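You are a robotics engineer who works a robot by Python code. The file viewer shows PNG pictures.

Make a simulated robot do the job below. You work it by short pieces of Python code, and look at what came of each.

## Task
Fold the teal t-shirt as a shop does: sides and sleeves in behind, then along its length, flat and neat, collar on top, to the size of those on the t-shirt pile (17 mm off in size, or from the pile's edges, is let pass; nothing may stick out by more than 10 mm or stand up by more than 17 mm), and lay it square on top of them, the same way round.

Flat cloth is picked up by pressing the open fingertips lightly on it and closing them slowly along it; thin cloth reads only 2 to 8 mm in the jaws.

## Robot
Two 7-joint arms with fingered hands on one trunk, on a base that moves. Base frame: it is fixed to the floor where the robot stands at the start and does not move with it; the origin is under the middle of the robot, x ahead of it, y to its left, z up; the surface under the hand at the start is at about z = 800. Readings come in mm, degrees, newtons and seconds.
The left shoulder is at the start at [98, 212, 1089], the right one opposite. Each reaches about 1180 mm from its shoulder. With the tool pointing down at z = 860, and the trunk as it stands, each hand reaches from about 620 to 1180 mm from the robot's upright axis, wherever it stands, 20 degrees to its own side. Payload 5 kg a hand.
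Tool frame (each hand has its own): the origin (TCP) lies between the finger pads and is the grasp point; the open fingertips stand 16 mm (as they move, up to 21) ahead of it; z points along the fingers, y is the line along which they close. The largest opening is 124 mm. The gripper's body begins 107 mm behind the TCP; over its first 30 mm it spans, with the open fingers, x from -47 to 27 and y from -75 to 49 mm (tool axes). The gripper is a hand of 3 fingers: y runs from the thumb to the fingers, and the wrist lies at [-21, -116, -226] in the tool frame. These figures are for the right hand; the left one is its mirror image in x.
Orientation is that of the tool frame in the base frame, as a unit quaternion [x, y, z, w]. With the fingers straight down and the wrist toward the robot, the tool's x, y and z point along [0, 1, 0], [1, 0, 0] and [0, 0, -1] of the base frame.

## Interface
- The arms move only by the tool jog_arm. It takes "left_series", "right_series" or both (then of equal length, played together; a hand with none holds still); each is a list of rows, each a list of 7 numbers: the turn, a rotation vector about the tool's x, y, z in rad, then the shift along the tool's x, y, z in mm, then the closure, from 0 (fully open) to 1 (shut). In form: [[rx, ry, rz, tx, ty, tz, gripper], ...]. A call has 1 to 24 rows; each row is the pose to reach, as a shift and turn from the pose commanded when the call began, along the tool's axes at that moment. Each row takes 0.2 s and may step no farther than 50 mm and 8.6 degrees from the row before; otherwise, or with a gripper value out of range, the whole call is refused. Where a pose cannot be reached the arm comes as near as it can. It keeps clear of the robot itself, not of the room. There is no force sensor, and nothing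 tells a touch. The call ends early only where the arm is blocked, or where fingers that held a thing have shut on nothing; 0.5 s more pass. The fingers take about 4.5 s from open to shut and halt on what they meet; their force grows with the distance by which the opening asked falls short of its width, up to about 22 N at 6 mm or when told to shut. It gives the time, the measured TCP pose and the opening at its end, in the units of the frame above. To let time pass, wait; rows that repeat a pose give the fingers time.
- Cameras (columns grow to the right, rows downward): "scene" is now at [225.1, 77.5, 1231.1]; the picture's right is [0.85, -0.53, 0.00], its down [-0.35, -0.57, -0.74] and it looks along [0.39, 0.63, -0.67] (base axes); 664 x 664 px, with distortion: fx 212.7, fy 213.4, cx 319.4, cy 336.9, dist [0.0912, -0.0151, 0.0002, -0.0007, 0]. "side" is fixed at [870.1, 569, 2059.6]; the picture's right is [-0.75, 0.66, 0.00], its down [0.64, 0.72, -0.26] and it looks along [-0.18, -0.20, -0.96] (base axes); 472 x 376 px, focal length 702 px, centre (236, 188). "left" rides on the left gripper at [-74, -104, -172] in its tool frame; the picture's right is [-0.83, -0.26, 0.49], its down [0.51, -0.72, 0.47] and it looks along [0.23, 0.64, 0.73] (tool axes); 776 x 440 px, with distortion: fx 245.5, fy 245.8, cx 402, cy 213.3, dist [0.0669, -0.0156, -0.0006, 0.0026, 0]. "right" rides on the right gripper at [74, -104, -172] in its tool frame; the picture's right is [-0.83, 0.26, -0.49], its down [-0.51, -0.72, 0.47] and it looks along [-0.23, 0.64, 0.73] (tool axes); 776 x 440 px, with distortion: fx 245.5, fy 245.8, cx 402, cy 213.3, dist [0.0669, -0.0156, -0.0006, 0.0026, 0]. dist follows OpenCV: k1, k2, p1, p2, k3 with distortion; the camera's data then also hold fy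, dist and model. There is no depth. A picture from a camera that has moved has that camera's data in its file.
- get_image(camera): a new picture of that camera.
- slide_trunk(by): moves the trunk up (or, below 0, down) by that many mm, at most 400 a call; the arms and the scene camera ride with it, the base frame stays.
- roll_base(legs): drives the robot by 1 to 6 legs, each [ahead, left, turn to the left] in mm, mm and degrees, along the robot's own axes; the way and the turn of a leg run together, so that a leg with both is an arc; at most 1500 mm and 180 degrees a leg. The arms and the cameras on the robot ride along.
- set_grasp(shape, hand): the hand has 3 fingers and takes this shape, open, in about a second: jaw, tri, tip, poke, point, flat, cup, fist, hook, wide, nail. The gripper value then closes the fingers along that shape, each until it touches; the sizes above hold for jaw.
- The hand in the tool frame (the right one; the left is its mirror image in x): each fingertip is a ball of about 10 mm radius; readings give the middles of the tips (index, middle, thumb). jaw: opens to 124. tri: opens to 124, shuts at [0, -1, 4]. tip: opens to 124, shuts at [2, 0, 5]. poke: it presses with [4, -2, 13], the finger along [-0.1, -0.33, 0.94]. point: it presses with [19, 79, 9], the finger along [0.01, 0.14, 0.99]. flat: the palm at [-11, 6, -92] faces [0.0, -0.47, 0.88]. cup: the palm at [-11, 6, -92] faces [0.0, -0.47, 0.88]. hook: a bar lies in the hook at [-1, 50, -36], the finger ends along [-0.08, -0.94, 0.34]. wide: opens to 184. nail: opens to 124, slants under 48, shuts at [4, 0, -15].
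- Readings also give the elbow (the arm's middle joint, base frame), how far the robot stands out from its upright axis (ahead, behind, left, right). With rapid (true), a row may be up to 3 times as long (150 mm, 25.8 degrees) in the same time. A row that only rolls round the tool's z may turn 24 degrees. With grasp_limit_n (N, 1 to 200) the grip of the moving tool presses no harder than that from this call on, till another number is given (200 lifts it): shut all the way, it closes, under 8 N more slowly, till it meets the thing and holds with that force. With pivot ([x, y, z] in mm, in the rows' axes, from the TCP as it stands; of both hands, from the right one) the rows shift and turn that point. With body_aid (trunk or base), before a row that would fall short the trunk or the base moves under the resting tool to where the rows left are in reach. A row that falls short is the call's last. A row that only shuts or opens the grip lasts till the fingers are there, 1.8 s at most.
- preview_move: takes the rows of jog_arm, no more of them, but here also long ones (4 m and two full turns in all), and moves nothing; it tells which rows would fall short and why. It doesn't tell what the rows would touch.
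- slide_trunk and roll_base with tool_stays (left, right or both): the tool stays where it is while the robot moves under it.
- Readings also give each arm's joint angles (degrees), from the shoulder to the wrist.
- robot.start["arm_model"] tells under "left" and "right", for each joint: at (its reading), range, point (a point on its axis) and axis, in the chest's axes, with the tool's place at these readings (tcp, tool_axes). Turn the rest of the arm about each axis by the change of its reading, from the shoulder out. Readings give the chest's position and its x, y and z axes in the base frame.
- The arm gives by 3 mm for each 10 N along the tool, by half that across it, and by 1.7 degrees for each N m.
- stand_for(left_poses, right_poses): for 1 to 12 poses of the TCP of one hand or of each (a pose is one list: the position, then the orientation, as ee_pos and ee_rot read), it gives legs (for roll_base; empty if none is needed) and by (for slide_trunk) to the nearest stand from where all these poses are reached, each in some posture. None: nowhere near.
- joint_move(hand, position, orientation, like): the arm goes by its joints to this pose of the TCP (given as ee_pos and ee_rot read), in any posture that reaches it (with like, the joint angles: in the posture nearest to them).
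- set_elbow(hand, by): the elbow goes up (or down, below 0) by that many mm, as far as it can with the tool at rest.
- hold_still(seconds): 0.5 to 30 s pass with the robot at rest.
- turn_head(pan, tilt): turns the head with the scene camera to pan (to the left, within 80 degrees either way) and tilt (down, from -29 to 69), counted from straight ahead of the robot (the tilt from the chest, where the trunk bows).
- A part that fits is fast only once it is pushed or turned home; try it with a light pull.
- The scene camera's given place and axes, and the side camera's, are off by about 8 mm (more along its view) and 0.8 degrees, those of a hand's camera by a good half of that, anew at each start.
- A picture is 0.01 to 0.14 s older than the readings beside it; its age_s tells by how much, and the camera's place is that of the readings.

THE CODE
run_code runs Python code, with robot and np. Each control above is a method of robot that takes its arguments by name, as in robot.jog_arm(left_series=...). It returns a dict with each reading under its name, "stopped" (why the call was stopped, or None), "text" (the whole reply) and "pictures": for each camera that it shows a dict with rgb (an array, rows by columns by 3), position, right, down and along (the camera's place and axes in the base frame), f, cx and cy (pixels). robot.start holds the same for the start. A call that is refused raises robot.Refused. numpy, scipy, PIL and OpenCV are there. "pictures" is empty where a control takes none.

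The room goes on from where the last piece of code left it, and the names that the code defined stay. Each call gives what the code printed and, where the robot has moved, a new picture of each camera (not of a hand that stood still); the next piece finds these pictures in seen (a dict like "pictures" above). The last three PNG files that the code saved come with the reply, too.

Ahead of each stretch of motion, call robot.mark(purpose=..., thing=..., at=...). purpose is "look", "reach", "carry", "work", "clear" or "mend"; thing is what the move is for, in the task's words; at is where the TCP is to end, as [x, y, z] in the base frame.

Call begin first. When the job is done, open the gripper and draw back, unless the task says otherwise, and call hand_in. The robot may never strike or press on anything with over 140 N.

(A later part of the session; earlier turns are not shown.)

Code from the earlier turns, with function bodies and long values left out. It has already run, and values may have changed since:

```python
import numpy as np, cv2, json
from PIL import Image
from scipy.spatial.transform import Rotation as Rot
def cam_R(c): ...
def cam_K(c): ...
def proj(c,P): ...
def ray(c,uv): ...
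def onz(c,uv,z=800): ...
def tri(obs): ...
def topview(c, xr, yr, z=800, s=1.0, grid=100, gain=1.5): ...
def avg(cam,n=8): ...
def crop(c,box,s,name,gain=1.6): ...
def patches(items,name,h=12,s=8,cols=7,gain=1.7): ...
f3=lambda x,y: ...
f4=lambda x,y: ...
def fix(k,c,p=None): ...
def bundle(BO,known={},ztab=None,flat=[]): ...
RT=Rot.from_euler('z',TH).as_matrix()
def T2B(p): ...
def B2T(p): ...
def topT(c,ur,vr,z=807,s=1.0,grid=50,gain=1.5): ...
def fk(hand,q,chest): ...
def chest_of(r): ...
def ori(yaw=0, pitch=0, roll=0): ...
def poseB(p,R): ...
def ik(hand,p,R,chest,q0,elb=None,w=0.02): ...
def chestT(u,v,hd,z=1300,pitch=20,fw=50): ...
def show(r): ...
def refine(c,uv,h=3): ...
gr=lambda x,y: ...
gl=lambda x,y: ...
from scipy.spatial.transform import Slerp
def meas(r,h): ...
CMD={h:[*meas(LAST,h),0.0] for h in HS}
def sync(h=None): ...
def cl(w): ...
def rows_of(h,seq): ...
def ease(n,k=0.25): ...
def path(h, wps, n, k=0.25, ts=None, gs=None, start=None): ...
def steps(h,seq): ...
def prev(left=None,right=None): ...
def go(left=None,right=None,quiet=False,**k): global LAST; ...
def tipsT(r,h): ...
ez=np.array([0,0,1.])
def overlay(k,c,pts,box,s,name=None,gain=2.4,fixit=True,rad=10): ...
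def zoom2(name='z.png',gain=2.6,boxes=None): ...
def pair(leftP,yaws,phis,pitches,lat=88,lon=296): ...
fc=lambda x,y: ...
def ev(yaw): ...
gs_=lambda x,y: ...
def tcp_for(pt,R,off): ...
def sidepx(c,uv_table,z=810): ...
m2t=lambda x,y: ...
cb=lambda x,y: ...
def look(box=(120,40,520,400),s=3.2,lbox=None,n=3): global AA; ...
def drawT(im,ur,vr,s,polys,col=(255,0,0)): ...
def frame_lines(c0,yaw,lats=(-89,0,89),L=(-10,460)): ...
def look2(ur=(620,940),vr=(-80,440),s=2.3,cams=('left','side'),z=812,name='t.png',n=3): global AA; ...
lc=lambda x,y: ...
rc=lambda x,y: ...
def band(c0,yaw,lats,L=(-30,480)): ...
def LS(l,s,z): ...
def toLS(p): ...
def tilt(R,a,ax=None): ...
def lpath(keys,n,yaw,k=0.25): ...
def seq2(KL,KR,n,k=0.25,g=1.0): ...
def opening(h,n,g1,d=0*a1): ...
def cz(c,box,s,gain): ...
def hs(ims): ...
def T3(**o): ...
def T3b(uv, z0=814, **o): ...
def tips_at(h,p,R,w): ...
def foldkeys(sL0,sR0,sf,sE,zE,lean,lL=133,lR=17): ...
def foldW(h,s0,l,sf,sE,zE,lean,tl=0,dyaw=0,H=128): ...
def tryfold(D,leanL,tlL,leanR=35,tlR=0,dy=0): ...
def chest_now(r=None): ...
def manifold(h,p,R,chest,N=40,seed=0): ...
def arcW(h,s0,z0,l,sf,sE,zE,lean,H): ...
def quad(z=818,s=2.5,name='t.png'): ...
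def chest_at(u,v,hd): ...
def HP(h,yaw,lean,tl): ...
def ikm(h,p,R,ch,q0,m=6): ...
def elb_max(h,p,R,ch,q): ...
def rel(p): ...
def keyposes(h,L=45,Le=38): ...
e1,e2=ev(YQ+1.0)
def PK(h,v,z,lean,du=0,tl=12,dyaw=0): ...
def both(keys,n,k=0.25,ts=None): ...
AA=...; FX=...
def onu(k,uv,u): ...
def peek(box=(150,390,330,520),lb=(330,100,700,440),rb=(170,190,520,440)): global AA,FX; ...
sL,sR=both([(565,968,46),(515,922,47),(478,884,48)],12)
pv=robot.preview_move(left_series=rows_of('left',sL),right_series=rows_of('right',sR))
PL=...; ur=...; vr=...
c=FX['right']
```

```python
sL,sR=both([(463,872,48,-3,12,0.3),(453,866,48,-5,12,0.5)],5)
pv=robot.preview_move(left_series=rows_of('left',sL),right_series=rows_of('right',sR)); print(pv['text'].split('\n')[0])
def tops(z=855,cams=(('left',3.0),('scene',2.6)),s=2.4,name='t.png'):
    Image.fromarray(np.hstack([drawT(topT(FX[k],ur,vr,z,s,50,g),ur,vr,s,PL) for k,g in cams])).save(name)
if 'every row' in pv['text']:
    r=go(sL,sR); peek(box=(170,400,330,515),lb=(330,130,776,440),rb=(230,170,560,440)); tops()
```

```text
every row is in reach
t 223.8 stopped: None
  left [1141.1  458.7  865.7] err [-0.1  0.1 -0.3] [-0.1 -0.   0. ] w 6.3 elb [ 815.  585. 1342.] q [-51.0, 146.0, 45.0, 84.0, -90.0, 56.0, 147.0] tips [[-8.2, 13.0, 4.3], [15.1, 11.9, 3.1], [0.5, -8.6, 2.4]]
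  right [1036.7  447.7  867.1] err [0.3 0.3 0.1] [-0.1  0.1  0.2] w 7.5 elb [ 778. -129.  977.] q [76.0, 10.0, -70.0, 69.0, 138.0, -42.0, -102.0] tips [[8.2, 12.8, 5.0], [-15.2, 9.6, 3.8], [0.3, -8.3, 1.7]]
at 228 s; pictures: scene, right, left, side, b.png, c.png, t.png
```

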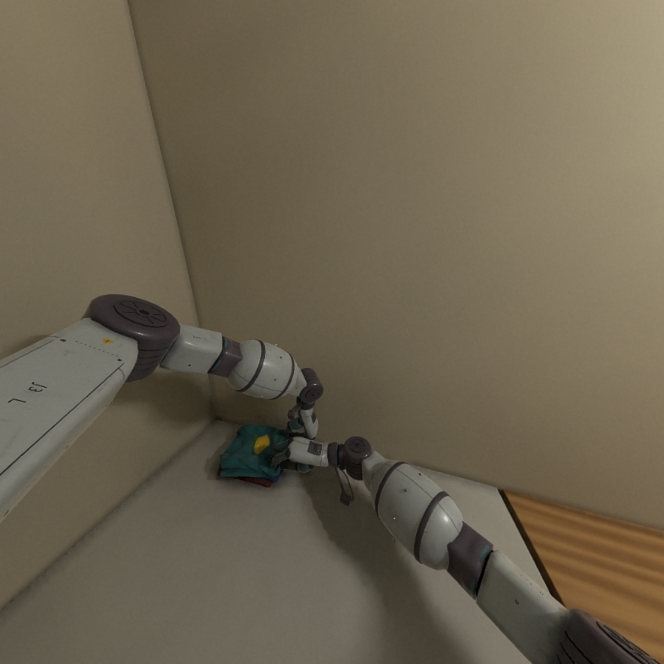

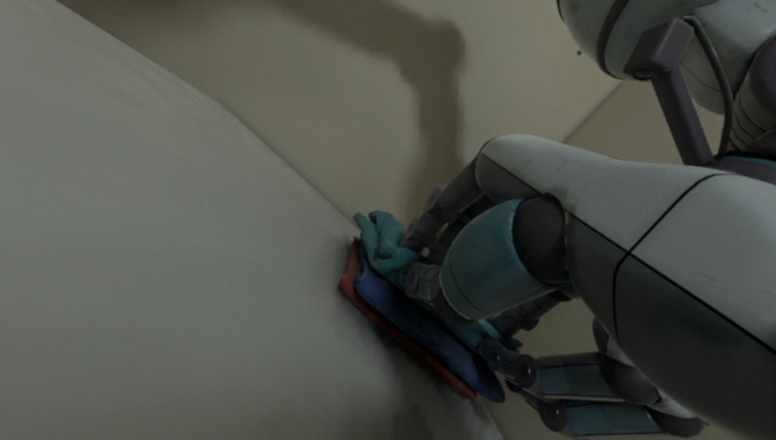

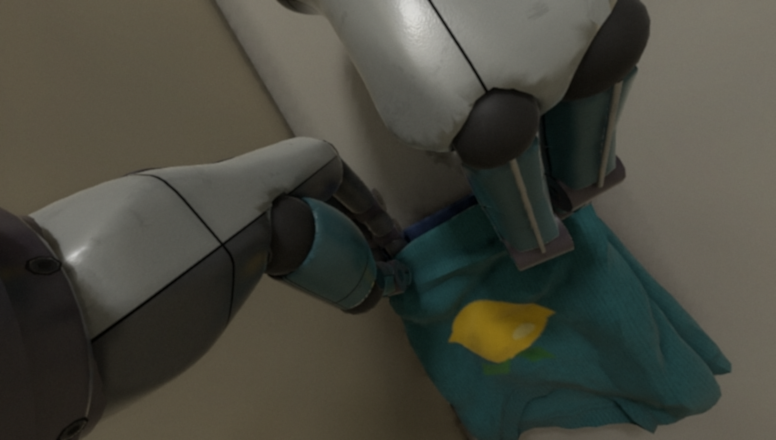

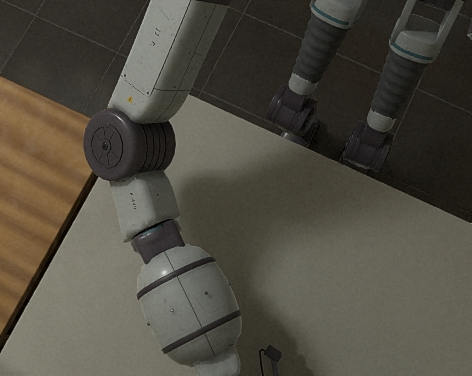

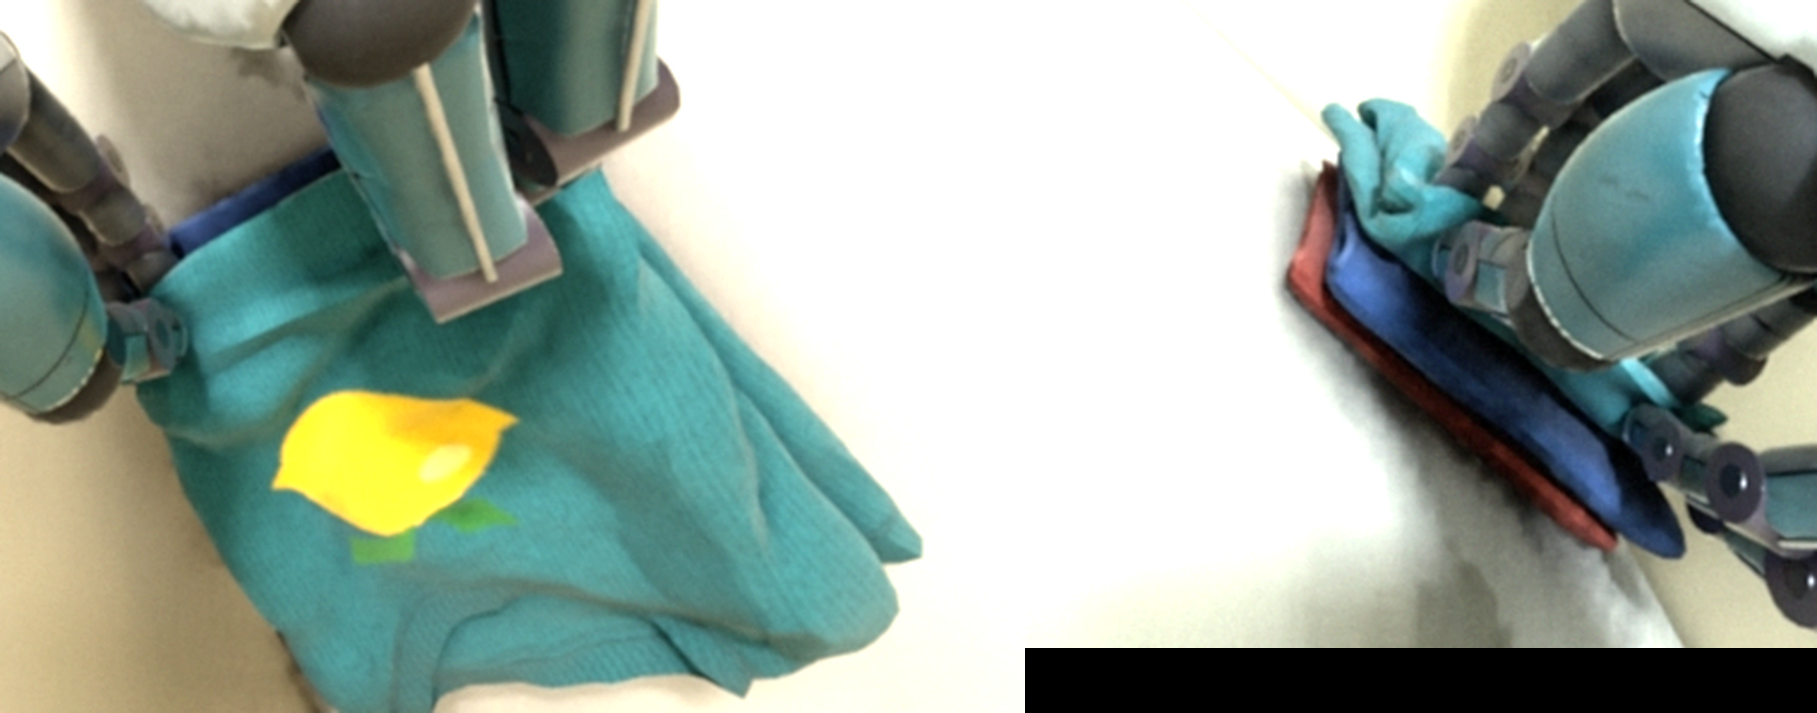

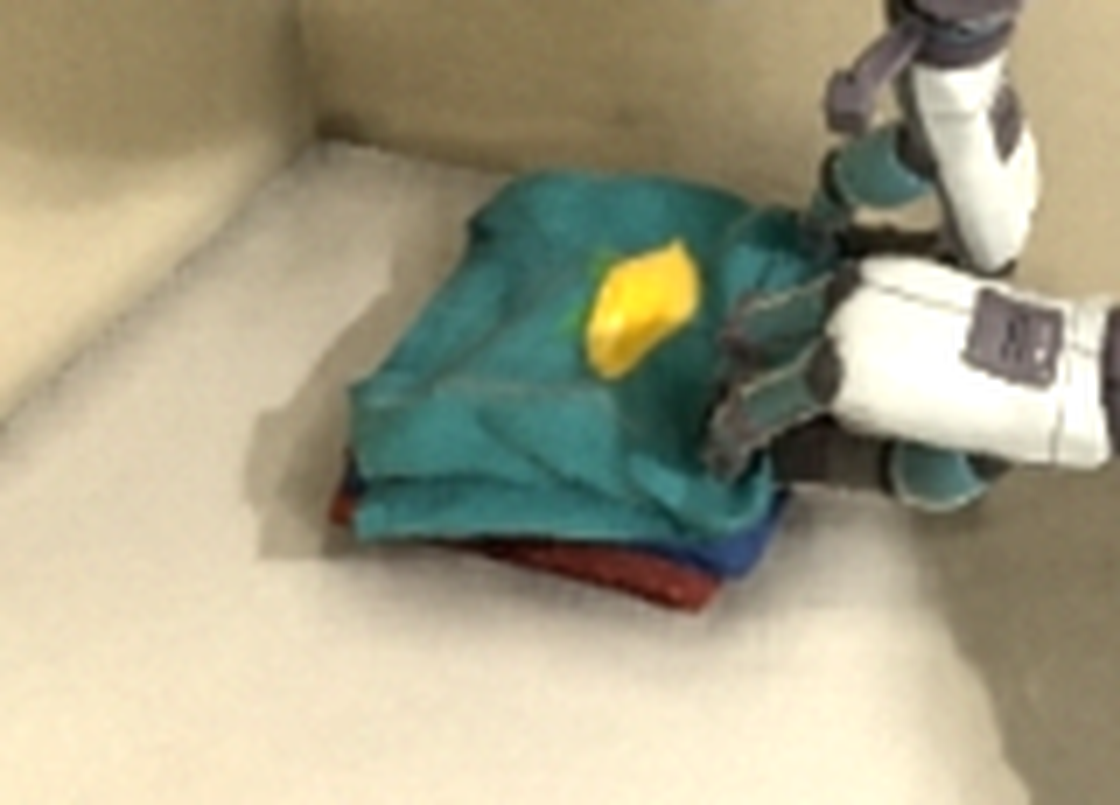

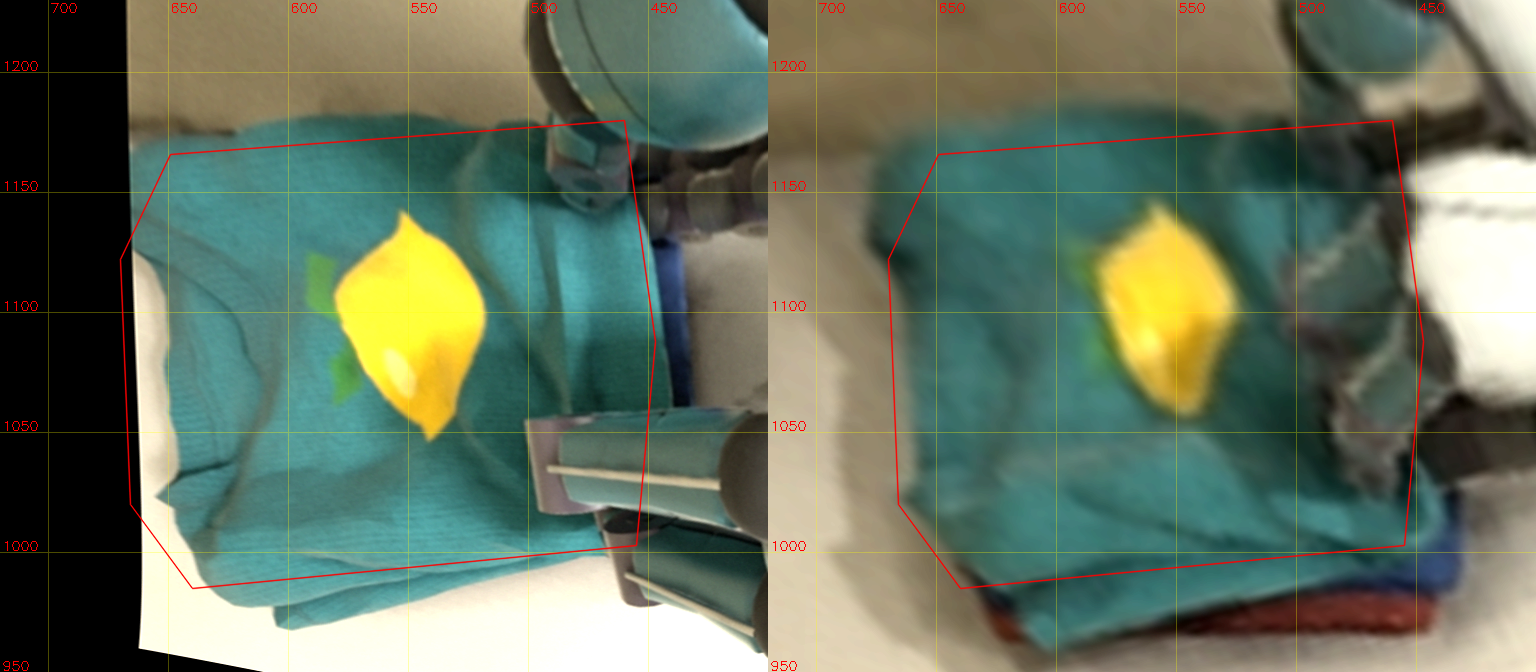

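```python
S={}
for h,dv in [('left',2),('right',7)]:
    p,R,_=CMD[h]; up=R[:,1]*(1 if h=='right' else -1)   # toward the upper tip
    p1=p+dv*e2-2*ez
    n=7; s=[(p+(p1-p)*min(1,(i+1)/3)+up*12*(i+1)/n,R,1+(cl(32)-1)*(i+1)/n) for i in range(n)]
    q=s[-1][0]
    s+=path(h,[(q-24*e2-2*ez,HP(h,5,40,12),cl(32)),(q-42*e2+14*ez,HP(h,5,28,12),cl(32)),(q-40*e2+60*ez,HP(h,5,18,12),cl(32))],10,start=s[-1],ts=[0,0.35,0.62,1])
    S[h]=s
print(steps('left',S['left']),steps('right',S['right']))
pv=robot.preview_move(left_series=rows_of('left',S['left']),right_series=rows_of('right',S['right'])); print(pv['text'].split('\n')[0])
if 'every row' in pv['text']:
    robot.mark(purpose='clear',thing='teal t-shirt',at=[float(x) for x in T2B(S['left'][-1][0])])
    r=go(S['left'],S['right']); peek(box=(170,400,330,515),lb=(330,130,776,440),rb=(230,170,560,440)); tops()
```

```text
(np.float64(14.8), np.float64(5.4)) (np.float64(14.8), np.float64(5.4))
every row is in reach
t 232.1 stopped: None
  left [1142.7  428.3  931.7] err [ 0.3 -0.5 -0.9] [-0.   0.1 -0.3] w 31.2 elb [ 744.  680. 1322.] q [-53.0, 131.0, 60.0, 87.0, -70.0, 49.0, 122.0] tips [[-9.0, 25.0, 5.5], [15.7, 25.5, 5.2], [0.0, -26.2, 3.2]]
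  right [1036.8  421.8  933.9] err [-0.3 -0.5  0. ] [-0.1  0.2 -0.1] w 30.6 elb [ 870. -155. 1228.] q [111.0, 12.0, -104.0, 84.0, 123.0, -23.0, -56.0] tips [[9.1, 24.9, 4.1], [-14.5, 24.7, 4.9], [-0.2, -27.0, 4.2]]
at 232 s; pictures: scene, right, left, side, b.png, c.png, t.png
```

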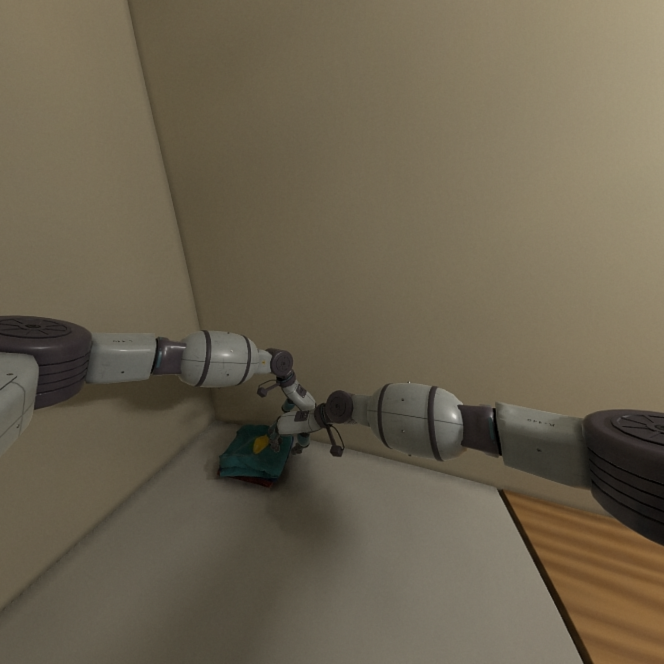

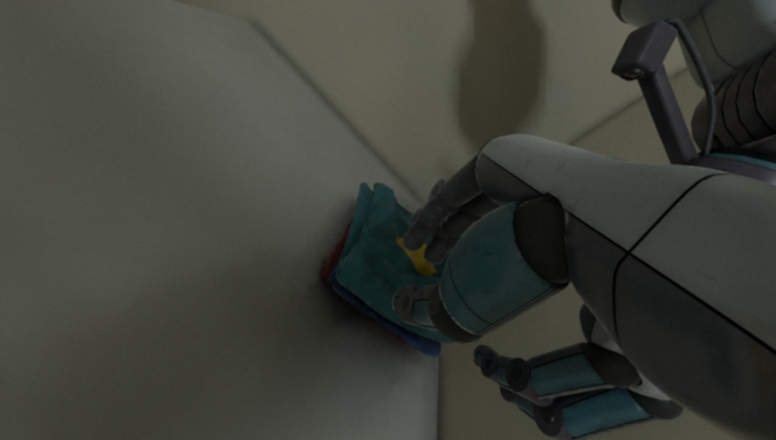

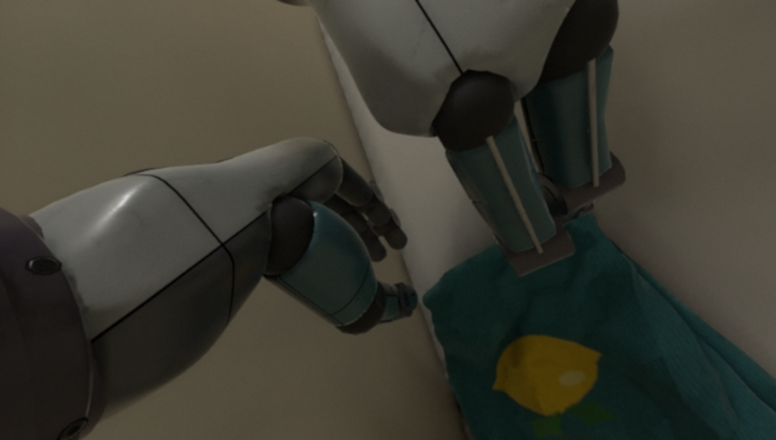

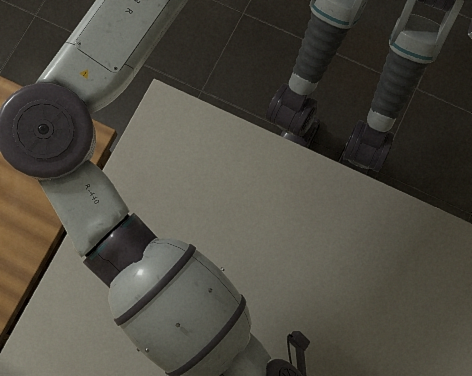

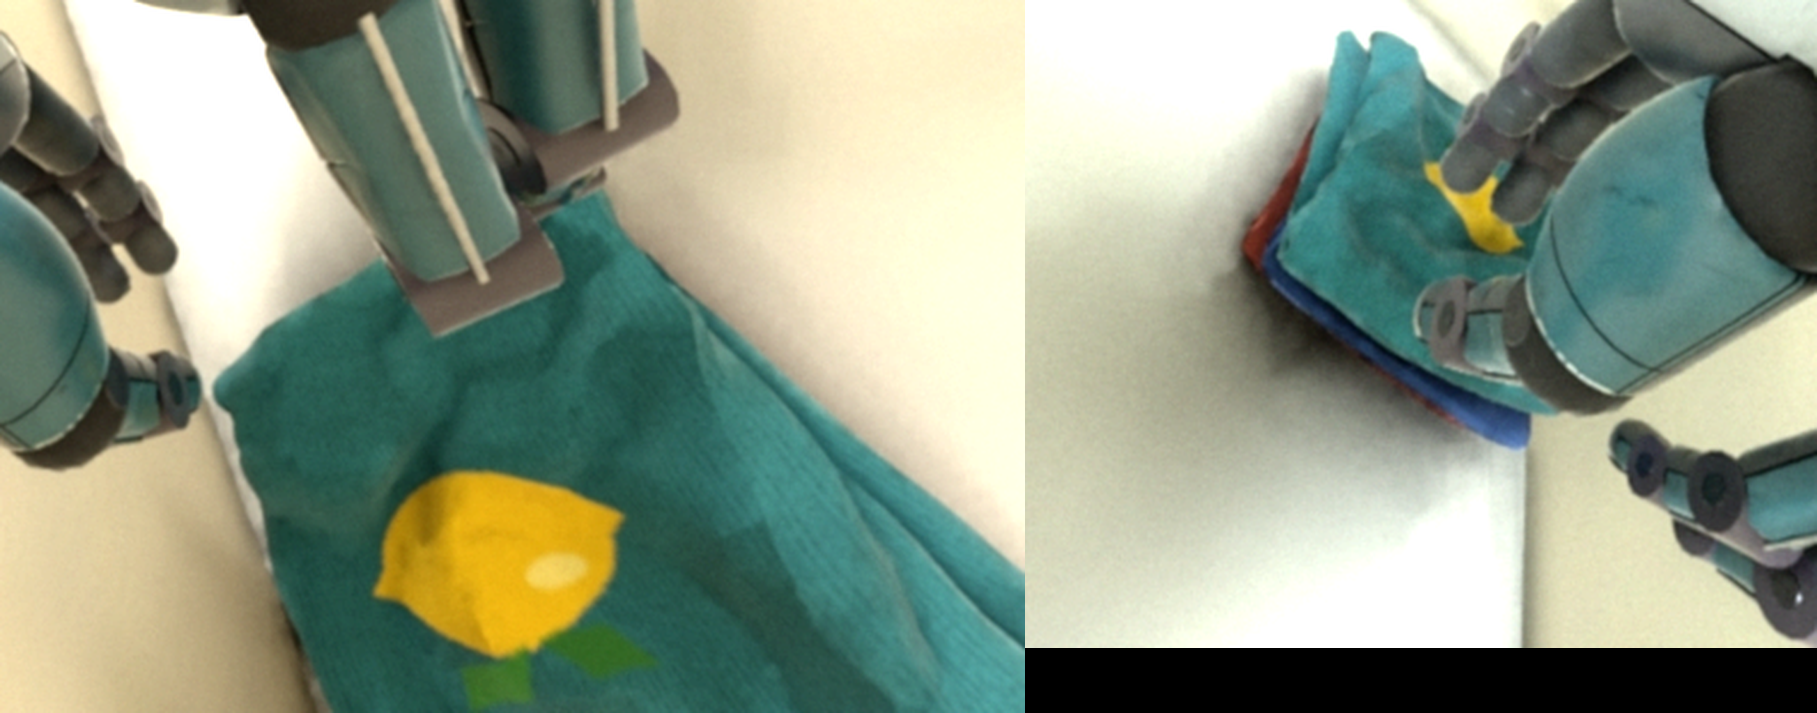

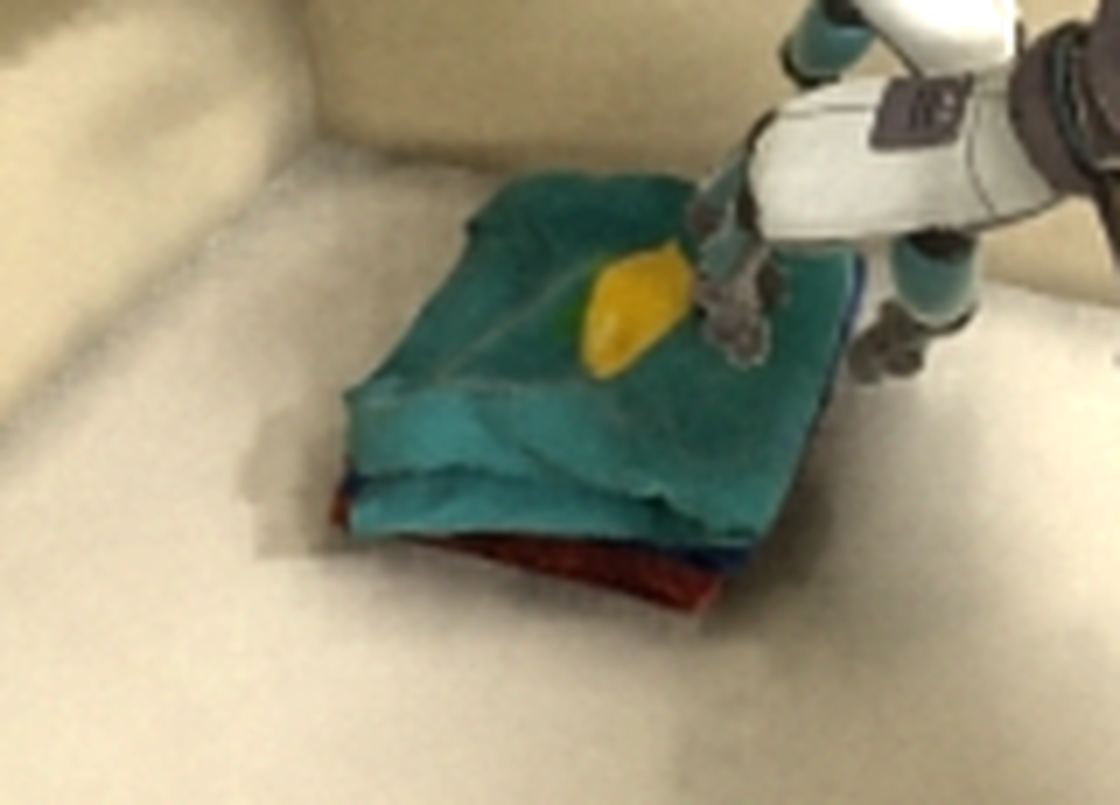

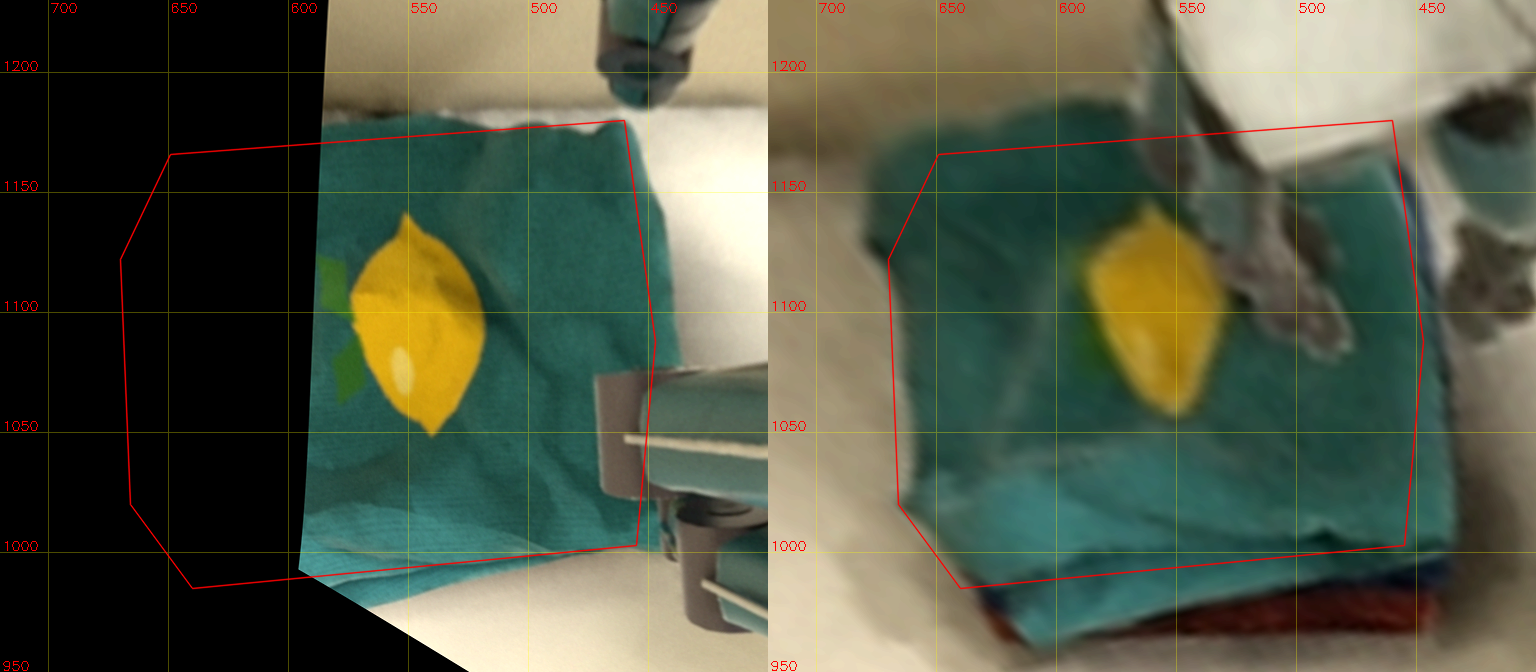

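```python
V0={k:FX[k] for k in FX}
gR=cl(44); gL=cl(50)
sR=path('right',[(np.array([975,485,930.]),HP('right',6,8,32),gR),(np.array([925,578,885.]),HP('right',6,0,55),gR)],14)
sL=path('left',[(np.array([1148,520,940.]),HP('left',5,14,16),gL),(np.array([1148,600,930.]),HP('left',5,10,20),gL)],14)
print(steps('left',sL),steps('right',sR))
pv=robot.preview_move(left_series=rows_of('left',sL),right_series=rows_of('right',sR)); print(pv['text'].split('\n')[0])
if 'every row' in pv['text']:
    robot.mark(purpose='reach',thing='teal t-shirt',at=[float(x) for x in T2B(sR[-1][0])])
    r=go(sL,sR); peek(box=(170,400,330,515),lb=(330,60,776,440),rb=(280,170,560,440)); tops()
```

```text
(np.float64(15.1), np.float64(1.1)) (np.float64(20.2), np.float64(4.1))
right hand would fall short: row 9, 10, 11, 12, 13, 14 (row 9: joint 2, 5 at its end (1 is at the shoulder); short by 7.0 mm and 2.0 degrees; another posture of the arm reaches the last pose; with body_aid the robot looks for a place from which the rows are in reach)
at 232 s; pictures: scene, side
```

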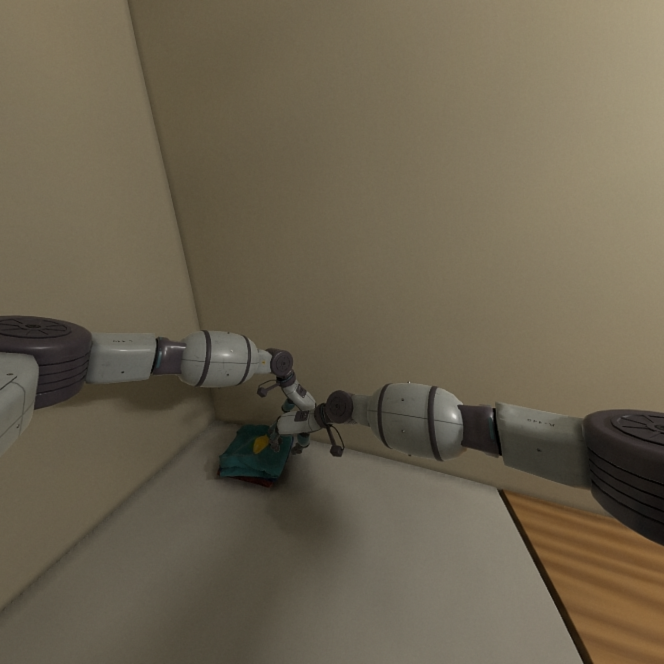

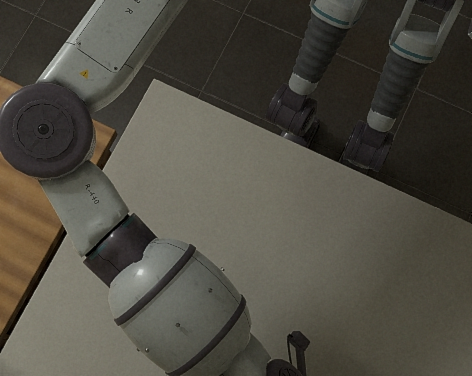

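```python
def tryR(R1,name):
    s=path('right',[(np.array([975,485,935.]),Slerp([0,1],Rot.from_matrix([CMD['right'][1],R1]))(0.5).as_matrix(),gR),(np.array([925,580,890.]),R1,gR)],18)
    s+=path('right',[(np.array([935,590,853.]),R1,gR),(np.array([985,595,857.]),R1,gR),(np.array([985,630,857.]),R1,gR)],6,start=s[-1])
    pv=robot.preview_move(left_series=rows_of('left',sL+[sL[-1]]*10),right_series=rows_of('right',s)); print(name,steps('right',s),pv['text'].split('\n')[0][:200])
for name,R1 in [('y20 p20',ori(20,20)),('y35 p20',ori(35,20)),('y35 p35',ori(35,35)),('y50 p20',ori(50,20)),('y10 p10 roll',tilt(ori(10,15),25,np.array([-1.,0,0]))),('y95 t0',HP('right',5,0,0)),('y95 t40 l20',HP('right',5,20,40)),('y75 t45',tilt(ori(75,10),45,e2))]:
    tryR(R1,name)
```

```text
y20 p20 (np.float64(25.7), np.float64(5.1)) right hand would fall short: row 9, 10, 11, 12, 13, 14, 15, 16, 17, 18, 19, 20, 21, 22, 23, 24 (row 9: joint 3, 5 at its end (1 is at the shoulder); short by 5.0 mm and 2.0 degrees; another posture of
y35 p20 (np.float64(25.7), np.float64(4.1)) right hand would fall short: row 11, 12, 13, 14, 15, 16, 17, 18, 19, 20, 21, 22, 23, 24 (row 11: joint 2, 3, 5 at its end (1 is at the shoulder); short by 11.0 mm and 3.0 degrees; another posture of t
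y35 p35 (np.float64(25.7), np.float64(4.2)) right hand would fall short: row 11, 12, 13, 14, 15, 16, 17, 18, 19, 20, 21, 22, 23, 24 (row 11: joint 2, 3, 5 at its end (1 is at the shoulder); short by 7.0 mm and 2.0 degrees; another posture of th
y50 p20 (np.float64(25.7), np.float64(3.2)) right hand would fall short: row 13, 14, 15, 16, 17, 18, 19, 20, 21, 22, 23, 24 (row 13: joint 2, 5 at its end (1 is at the shoulder); short by 7.0 mm and 2.0 degrees; another posture of the arm reach
y10 p10 roll (np.float64(25.7), np.float64(6.1)) right hand would fall short: row 11, 12, 13, 14, 15, 16, 17, 18, 19, 20, 21, 22, 23, 24 (row 11: joint 3, 5 at its end (1 is at the shoulder); short by 16.0 mm and 8.0 degrees; another posture of the 
y95 t0 (np.float64(25.7), np.float64(1.7)) every row is in reach
y95 t40 l20 (np.float64(25.7), np.float64(2.2)) every row is in reach
y75 t45 (np.float64(25.7), np.float64(2.9)) right hand would fall short: row 13, 14, 15, 16, 17, 18, 19, 20, 21, 22, 23, 24 (row 13: joint 2, 5 at its end (1 is at the shoulder); short by 9.0 mm and 2.0 degrees; another posture of the arm reach
at 232 s; pictures: scene, side
```

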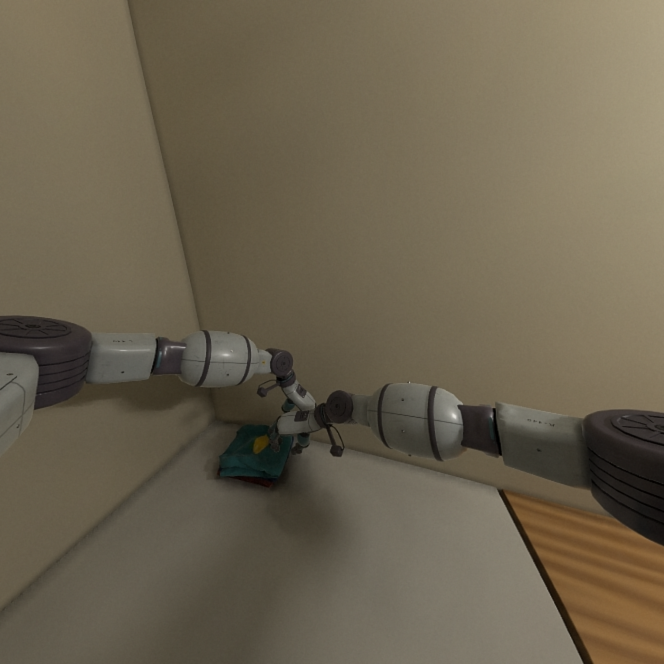

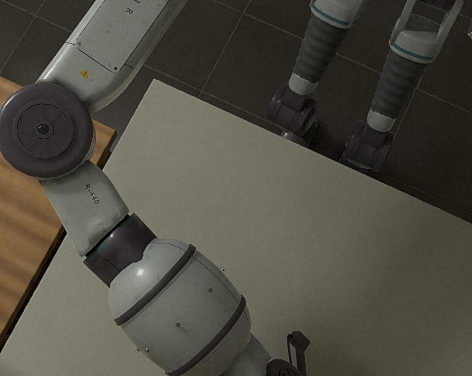

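```python
gR=cl(32); RF=ori(112,1)
sR=path('right',[(np.array([975,490,935.]),HP('right',12,9,6),gR),(np.array([932,585,888.]),RF,gR)],14)
pv=robot.preview_move(left_series=rows_of('left',sL),right_series=rows_of('right',sR)); print(pv['text'].split('\n')[0])
if 'every row' in pv['text']:
    robot.mark(purpose='reach',thing='teal t-shirt',at=[float(x) for x in T2B(sR[-1][0])])
    r=go(sL,sR); peek(box=(170,400,330,515),lb=(330,60,776,440),rb=(280,170,560,440)); tops()
```

```text
every row is in reach
t 235.3 stopped: None
  left [1148.1  599.3  929.6] err [ 0.1 -0.7 -0.4] [0.3 0.  0.1] w 49.5 elb [ 666.  747. 1305.] q [-52.0, 119.0, 57.0, 79.0, -52.0, 46.0, 90.0] tips [[-9.1, 35.0, 5.5], [15.8, 34.3, 5.2], [-0.7, -36.2, 2.4]]
  right [932.2 585.3 887.7] err [ 0.2  0.3 -0.3] [ 0.2 -0.2 -0.1] w 30.6 elb [ 844.   70. 1168.] q [103.0, -14.0, -94.0, 60.0, 108.0, -55.0, -48.0] tips [[9.1, 24.9, 4.1], [-14.5, 24.7, 4.9], [-0.2, -27.0, 4.2]]
at 235 s; pictures: scene, right, left, side, b.png, c.png, t.png
```

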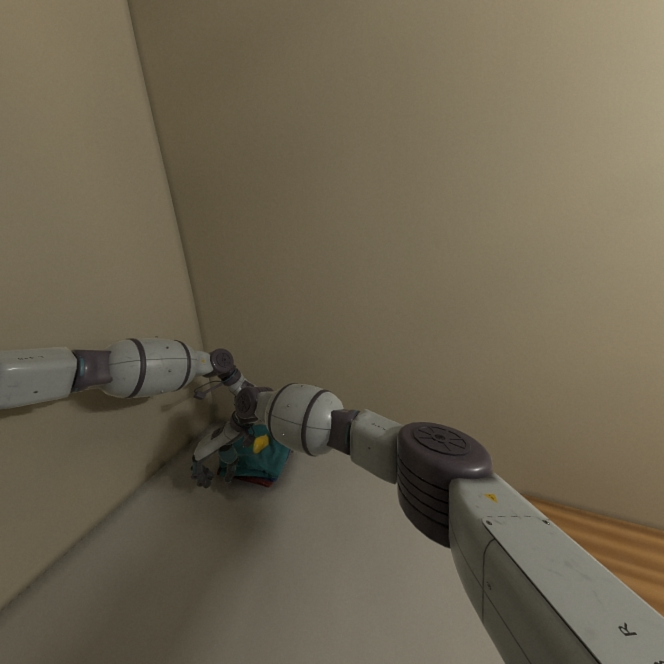

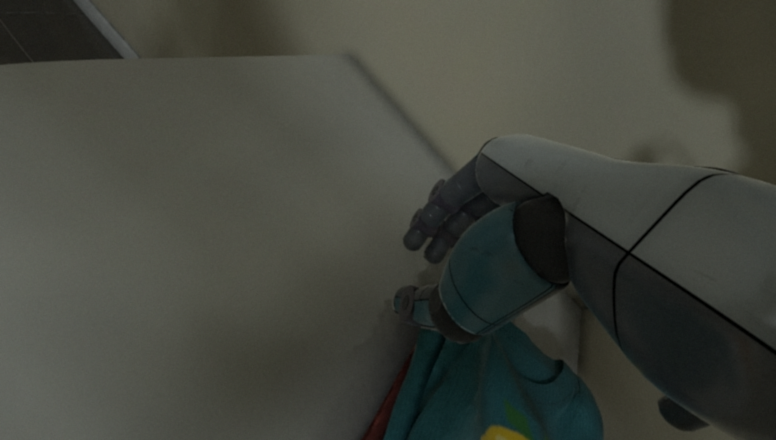

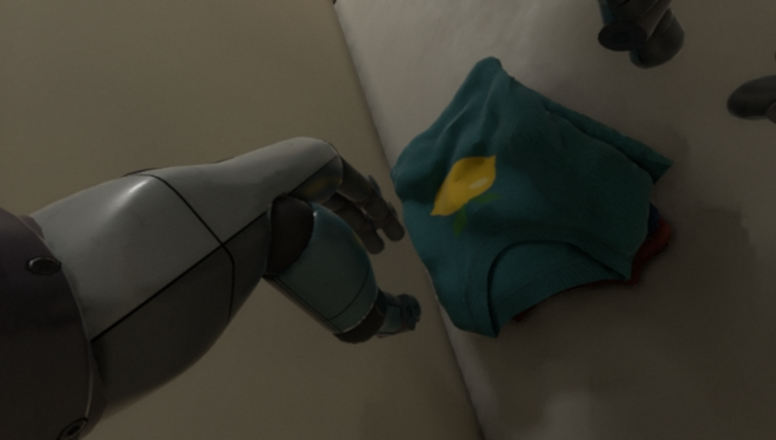

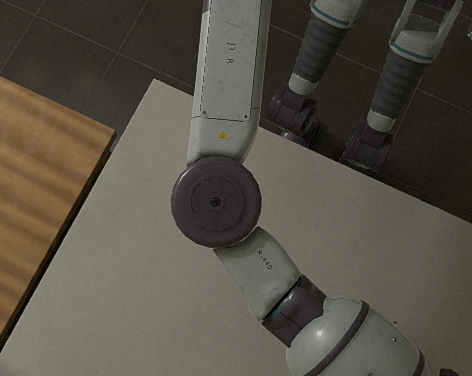

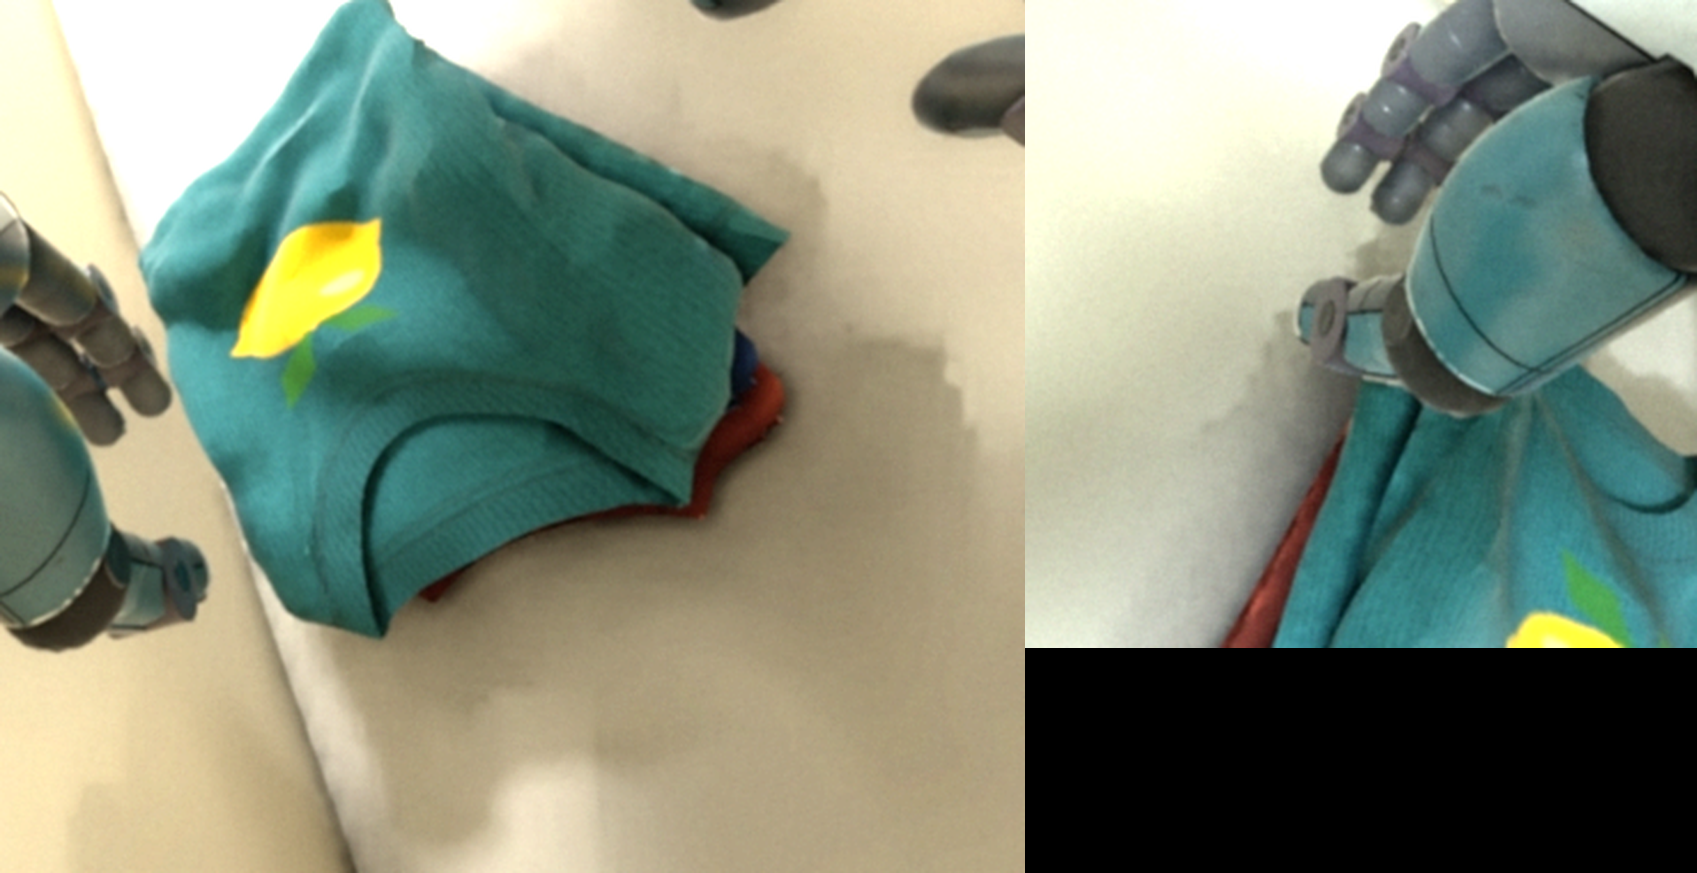

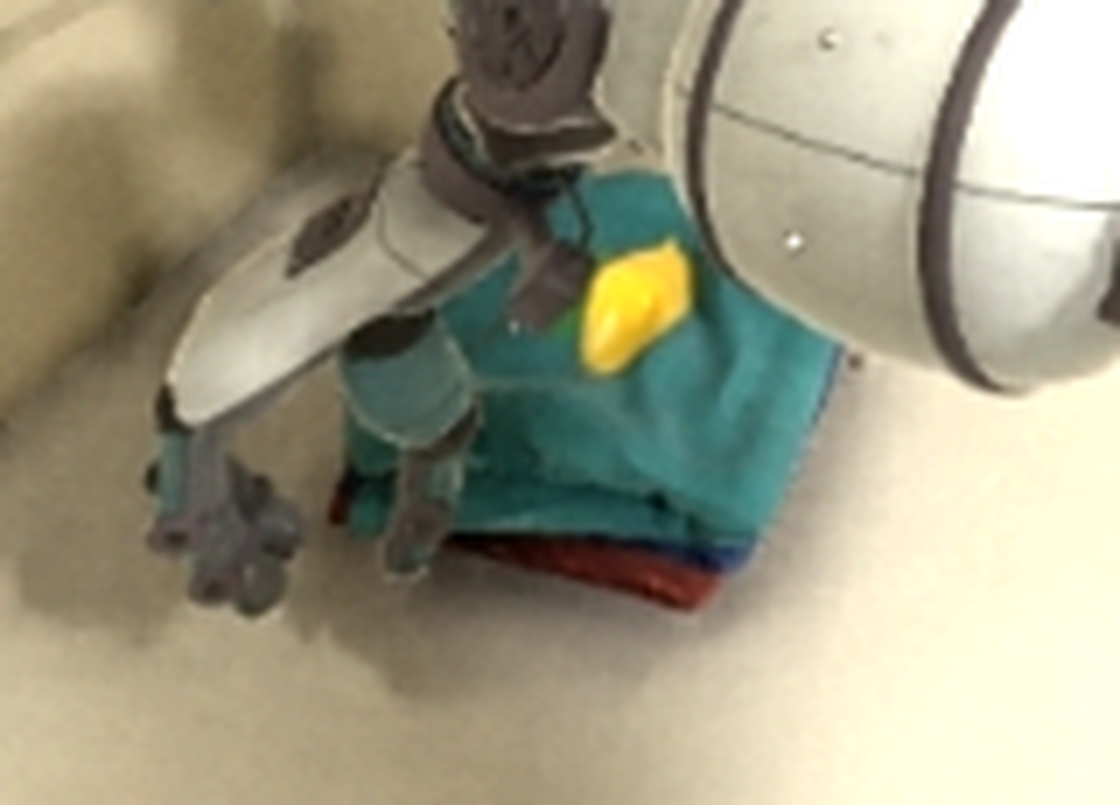

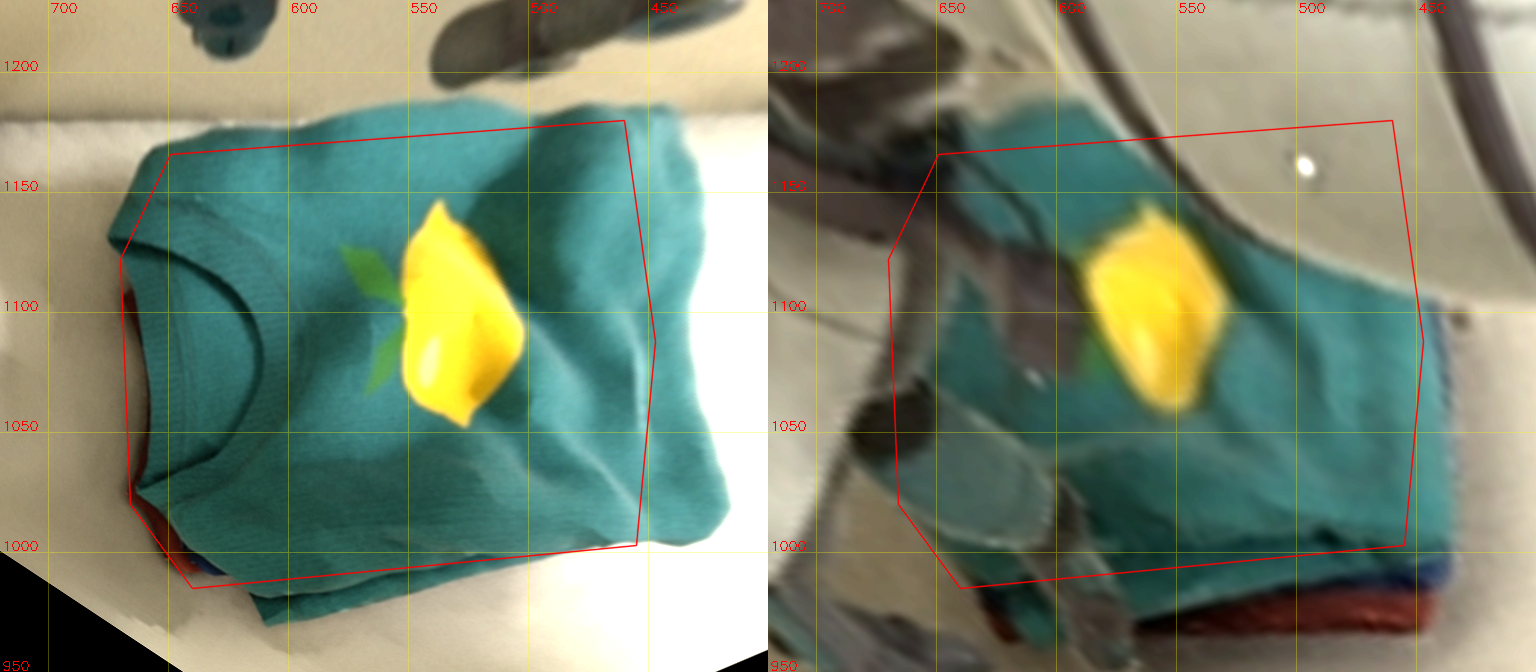

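```python
V1={k:FX[k] for k in FX}
def TT(name,*obs):
    p,e=tri([(c,np.array(uv,float)-0.5) for c,uv in obs]); p=B2T(p); print(name,p.round(1),e); return p
L0,R0_,S0_=V0['left'],V0['right'],V0['scene']; L1,R1_=V1['left'],V1['right']
TT('lemon near',(L1,(330+380/2.3,60+220/2.3)),(L0,(330+625/2.3,130+518/2.3)),(R0_,(230+(1425-1025)/2.4,170+165/2.4)))
TT('lemon far',(L1,(330+230/2.3,60+357/2.3)),(L0,(330+372/2.3,130+597/2.3)),(R0_,(230+(1523-1025)/2.4,170+243/2.4)))
TT('leaf near',(L1,(330+397/2.3,60+314/2.3)),(L0,(330+657/2.3,130+662/2.3)),(R1_,(280+(1566-1025)/2.4,170+550/2.4)))
TT('hem corner',(L1,(330+790/2.3,60+236/2.3)),(R0_,(230+(1345-1025)/2.4,170+32/2.4)),(S0_,(170+358/7,400+537/7)))
TT('collar near',(L1,(330+688/2.3,60+503/2.3)),(S0_,(170+345/7,400+397/7)))
TT('collar far',(L1,(330+383/2.3,60+638/2.3)),(S0_,(170+468/7,400+230/7)))
TT('fold near',(L1,(330+372/2.3,60+-5/2.3)),(R0_,(230+(1280-1025)/2.4,170+258/2.4)),(S0_,(170+762/7,400+540/7)))
TT('fold far',(L1,(330+140/2.3,60+262/2.3)),(L0,(330+214/2.3,130+390/2.3)))
from scipy.ndimage import gaussian_filter as gf, map_coordinates as mc
def sweep(views,ur,vr,zs,st=1.0,hp=3.0,win=7):
    U,Vv=np.meshgrid(np.arange(ur[1],ur[0],-st),np.arange(vr[1],vr[0],-st),indexing='ij'); out=[]
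    G=[np.log(c['rgb'].astype(float).mean(2)+4) for c in views]
    for z in zs:
        P=np.stack([U,Vv,np.full_like(U,z)],-1).reshape(-1,3); PB=np.array([T2B(np.zeros(3))])+P@RT.T
        I=[];M=[]
        for c,g in zip(views,G):
            uv=proj(c,PB); x=mc(g,[uv[:,1],uv[:,0]],order=1,cval=0).reshape(U.shape)
            rgb=np.stack([mc(c['rgb'][...,i].astype(float),[uv[:,1],uv[:,0]],order=1,cval=0).reshape(U.shape) for i in range(3)],-1)
            m=((rgb[...,1]>1.6*rgb[...,0])|(rgb[...,0]>3*rgb[...,2]+5))&(rgb.sum(-1)>10)
            x=gf(x,1.0)-gf(x,hp); I.append(x*m); M.append(gf(m*1.0,win))
        sc=0;w=1e-6
        for i in range(len(I)):
            for j in range(i):
                n=gf(I[i]*I[j],win)/np.sqrt(gf(I[i]**2,win)*gf(I[j]**2,win)+1e-10); ww=(M[i]*M[j])**2; sc=sc+n*ww; w=w+ww
        out.append(sc/np.maximum(w,1.0))
    return np.array(out),U,Vv
zs=np.arange(838,892,1.5)
C,U,Vv=sweep([L0,L1,R0_,R1_,S0_],(960,1195),(425,690),zs,hp=5.0,win=8)
Z=zs[C.argmax(0)]; cf=C.max(0)
print('v:',[int(x) for x in Vv[0,20::22]])
for i in range(15,235,20): print(int(U[i,0]),' '.join('%3d(%1d)'%(Z[i,j]-839,min(9,max(0,cf[i,j]*10))) for j in range(20,265,22)))
```

```text
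lemon near [1048.7  536.6  873.1] [0.8, 2.0, 2.2]
lemon far [1134.8  547.5  873.8] [1.3, 1.6, 0.9]
leaf near [1059.7  575.1  873.1] [1.1, 3.8, 3.6]
hem corner [968.3 610.1 854.7] [1.4, 6.0, 6.6]
collar near [1023.2  664.6  851.4] [2.8, 2.8]
collar far [1128.   676.2  854.7] [2.7, 2.7]
fold near [1004.7  432.9  858.6] [2.2, 2.2, 4.0]
fold far [1168.8  461.3  873.5] [0.9, 0.9]
v: [670, 648, 626, 604, 582, 560, 538, 516, 494, 472, 450, 428]
1180  20(0)  51(0)   2(2)  15(0)  18(0)  33(0)  36(0)  21(0)   2(0)  -1(1)  -1(0)   6(0)
1160  17(0)   3(0)  15(0)  29(0)  29(2)  23(0)   9(1)   5(3)  24(3)  -1(1)  26(0)   6(0)
1140  14(0)   2(2)  30(0)  -1(3)  39(1)  30(1)  32(3)  50(3)  39(4)  36(1)   9(1)   0(0)
1120  -1(0)  24(5)  30(2)   9(1)  -1(2)  30(2)  32(4)  30(4)  51(2)   6(1)   5(2)  20(0)
1100  -1(0)  24(4)  32(5)   9(0)  51(1)  39(1)  39(1)  32(4)  48(2)  36(3)  44(2)   9(0)
1080   3(0)  -1(1)  29(5)  29(1)  42(0)  12(1)  38(2)  36(3)  36(4)  33(3)  47(2)  11(0)
1060  -1(0)   9(0)  27(1)  38(1)  41(1)  -1(1)  30(3)  36(2)  38(2)  26(4)  36(1)  14(0)
1040  -1(0)  20(0)  44(2)  36(2)  39(1)  48(1)  30(2)  41(1)   9(1)  21(3)  11(3)  17(2)
1020  11(0)  17(1)   3(1)  -1(0)  51(1)  -1(0)  -1(1)   3(1)   9(1)  36(2)  50(2)  17(1)
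1000   8(0)  21(0)   0(1)  11(1)  30(1)   2(1)  35(2)  -1(3)  15(1)  48(2)  51(0)  51(1)
980   8(0)  47(0)  39(0)  26(2)  29(2)  -1(0)  -1(0)  -1(0)  51(0)  51(0)  51(0)  51(0)
at 235 s; pictures: none, as the robot has not moved
```

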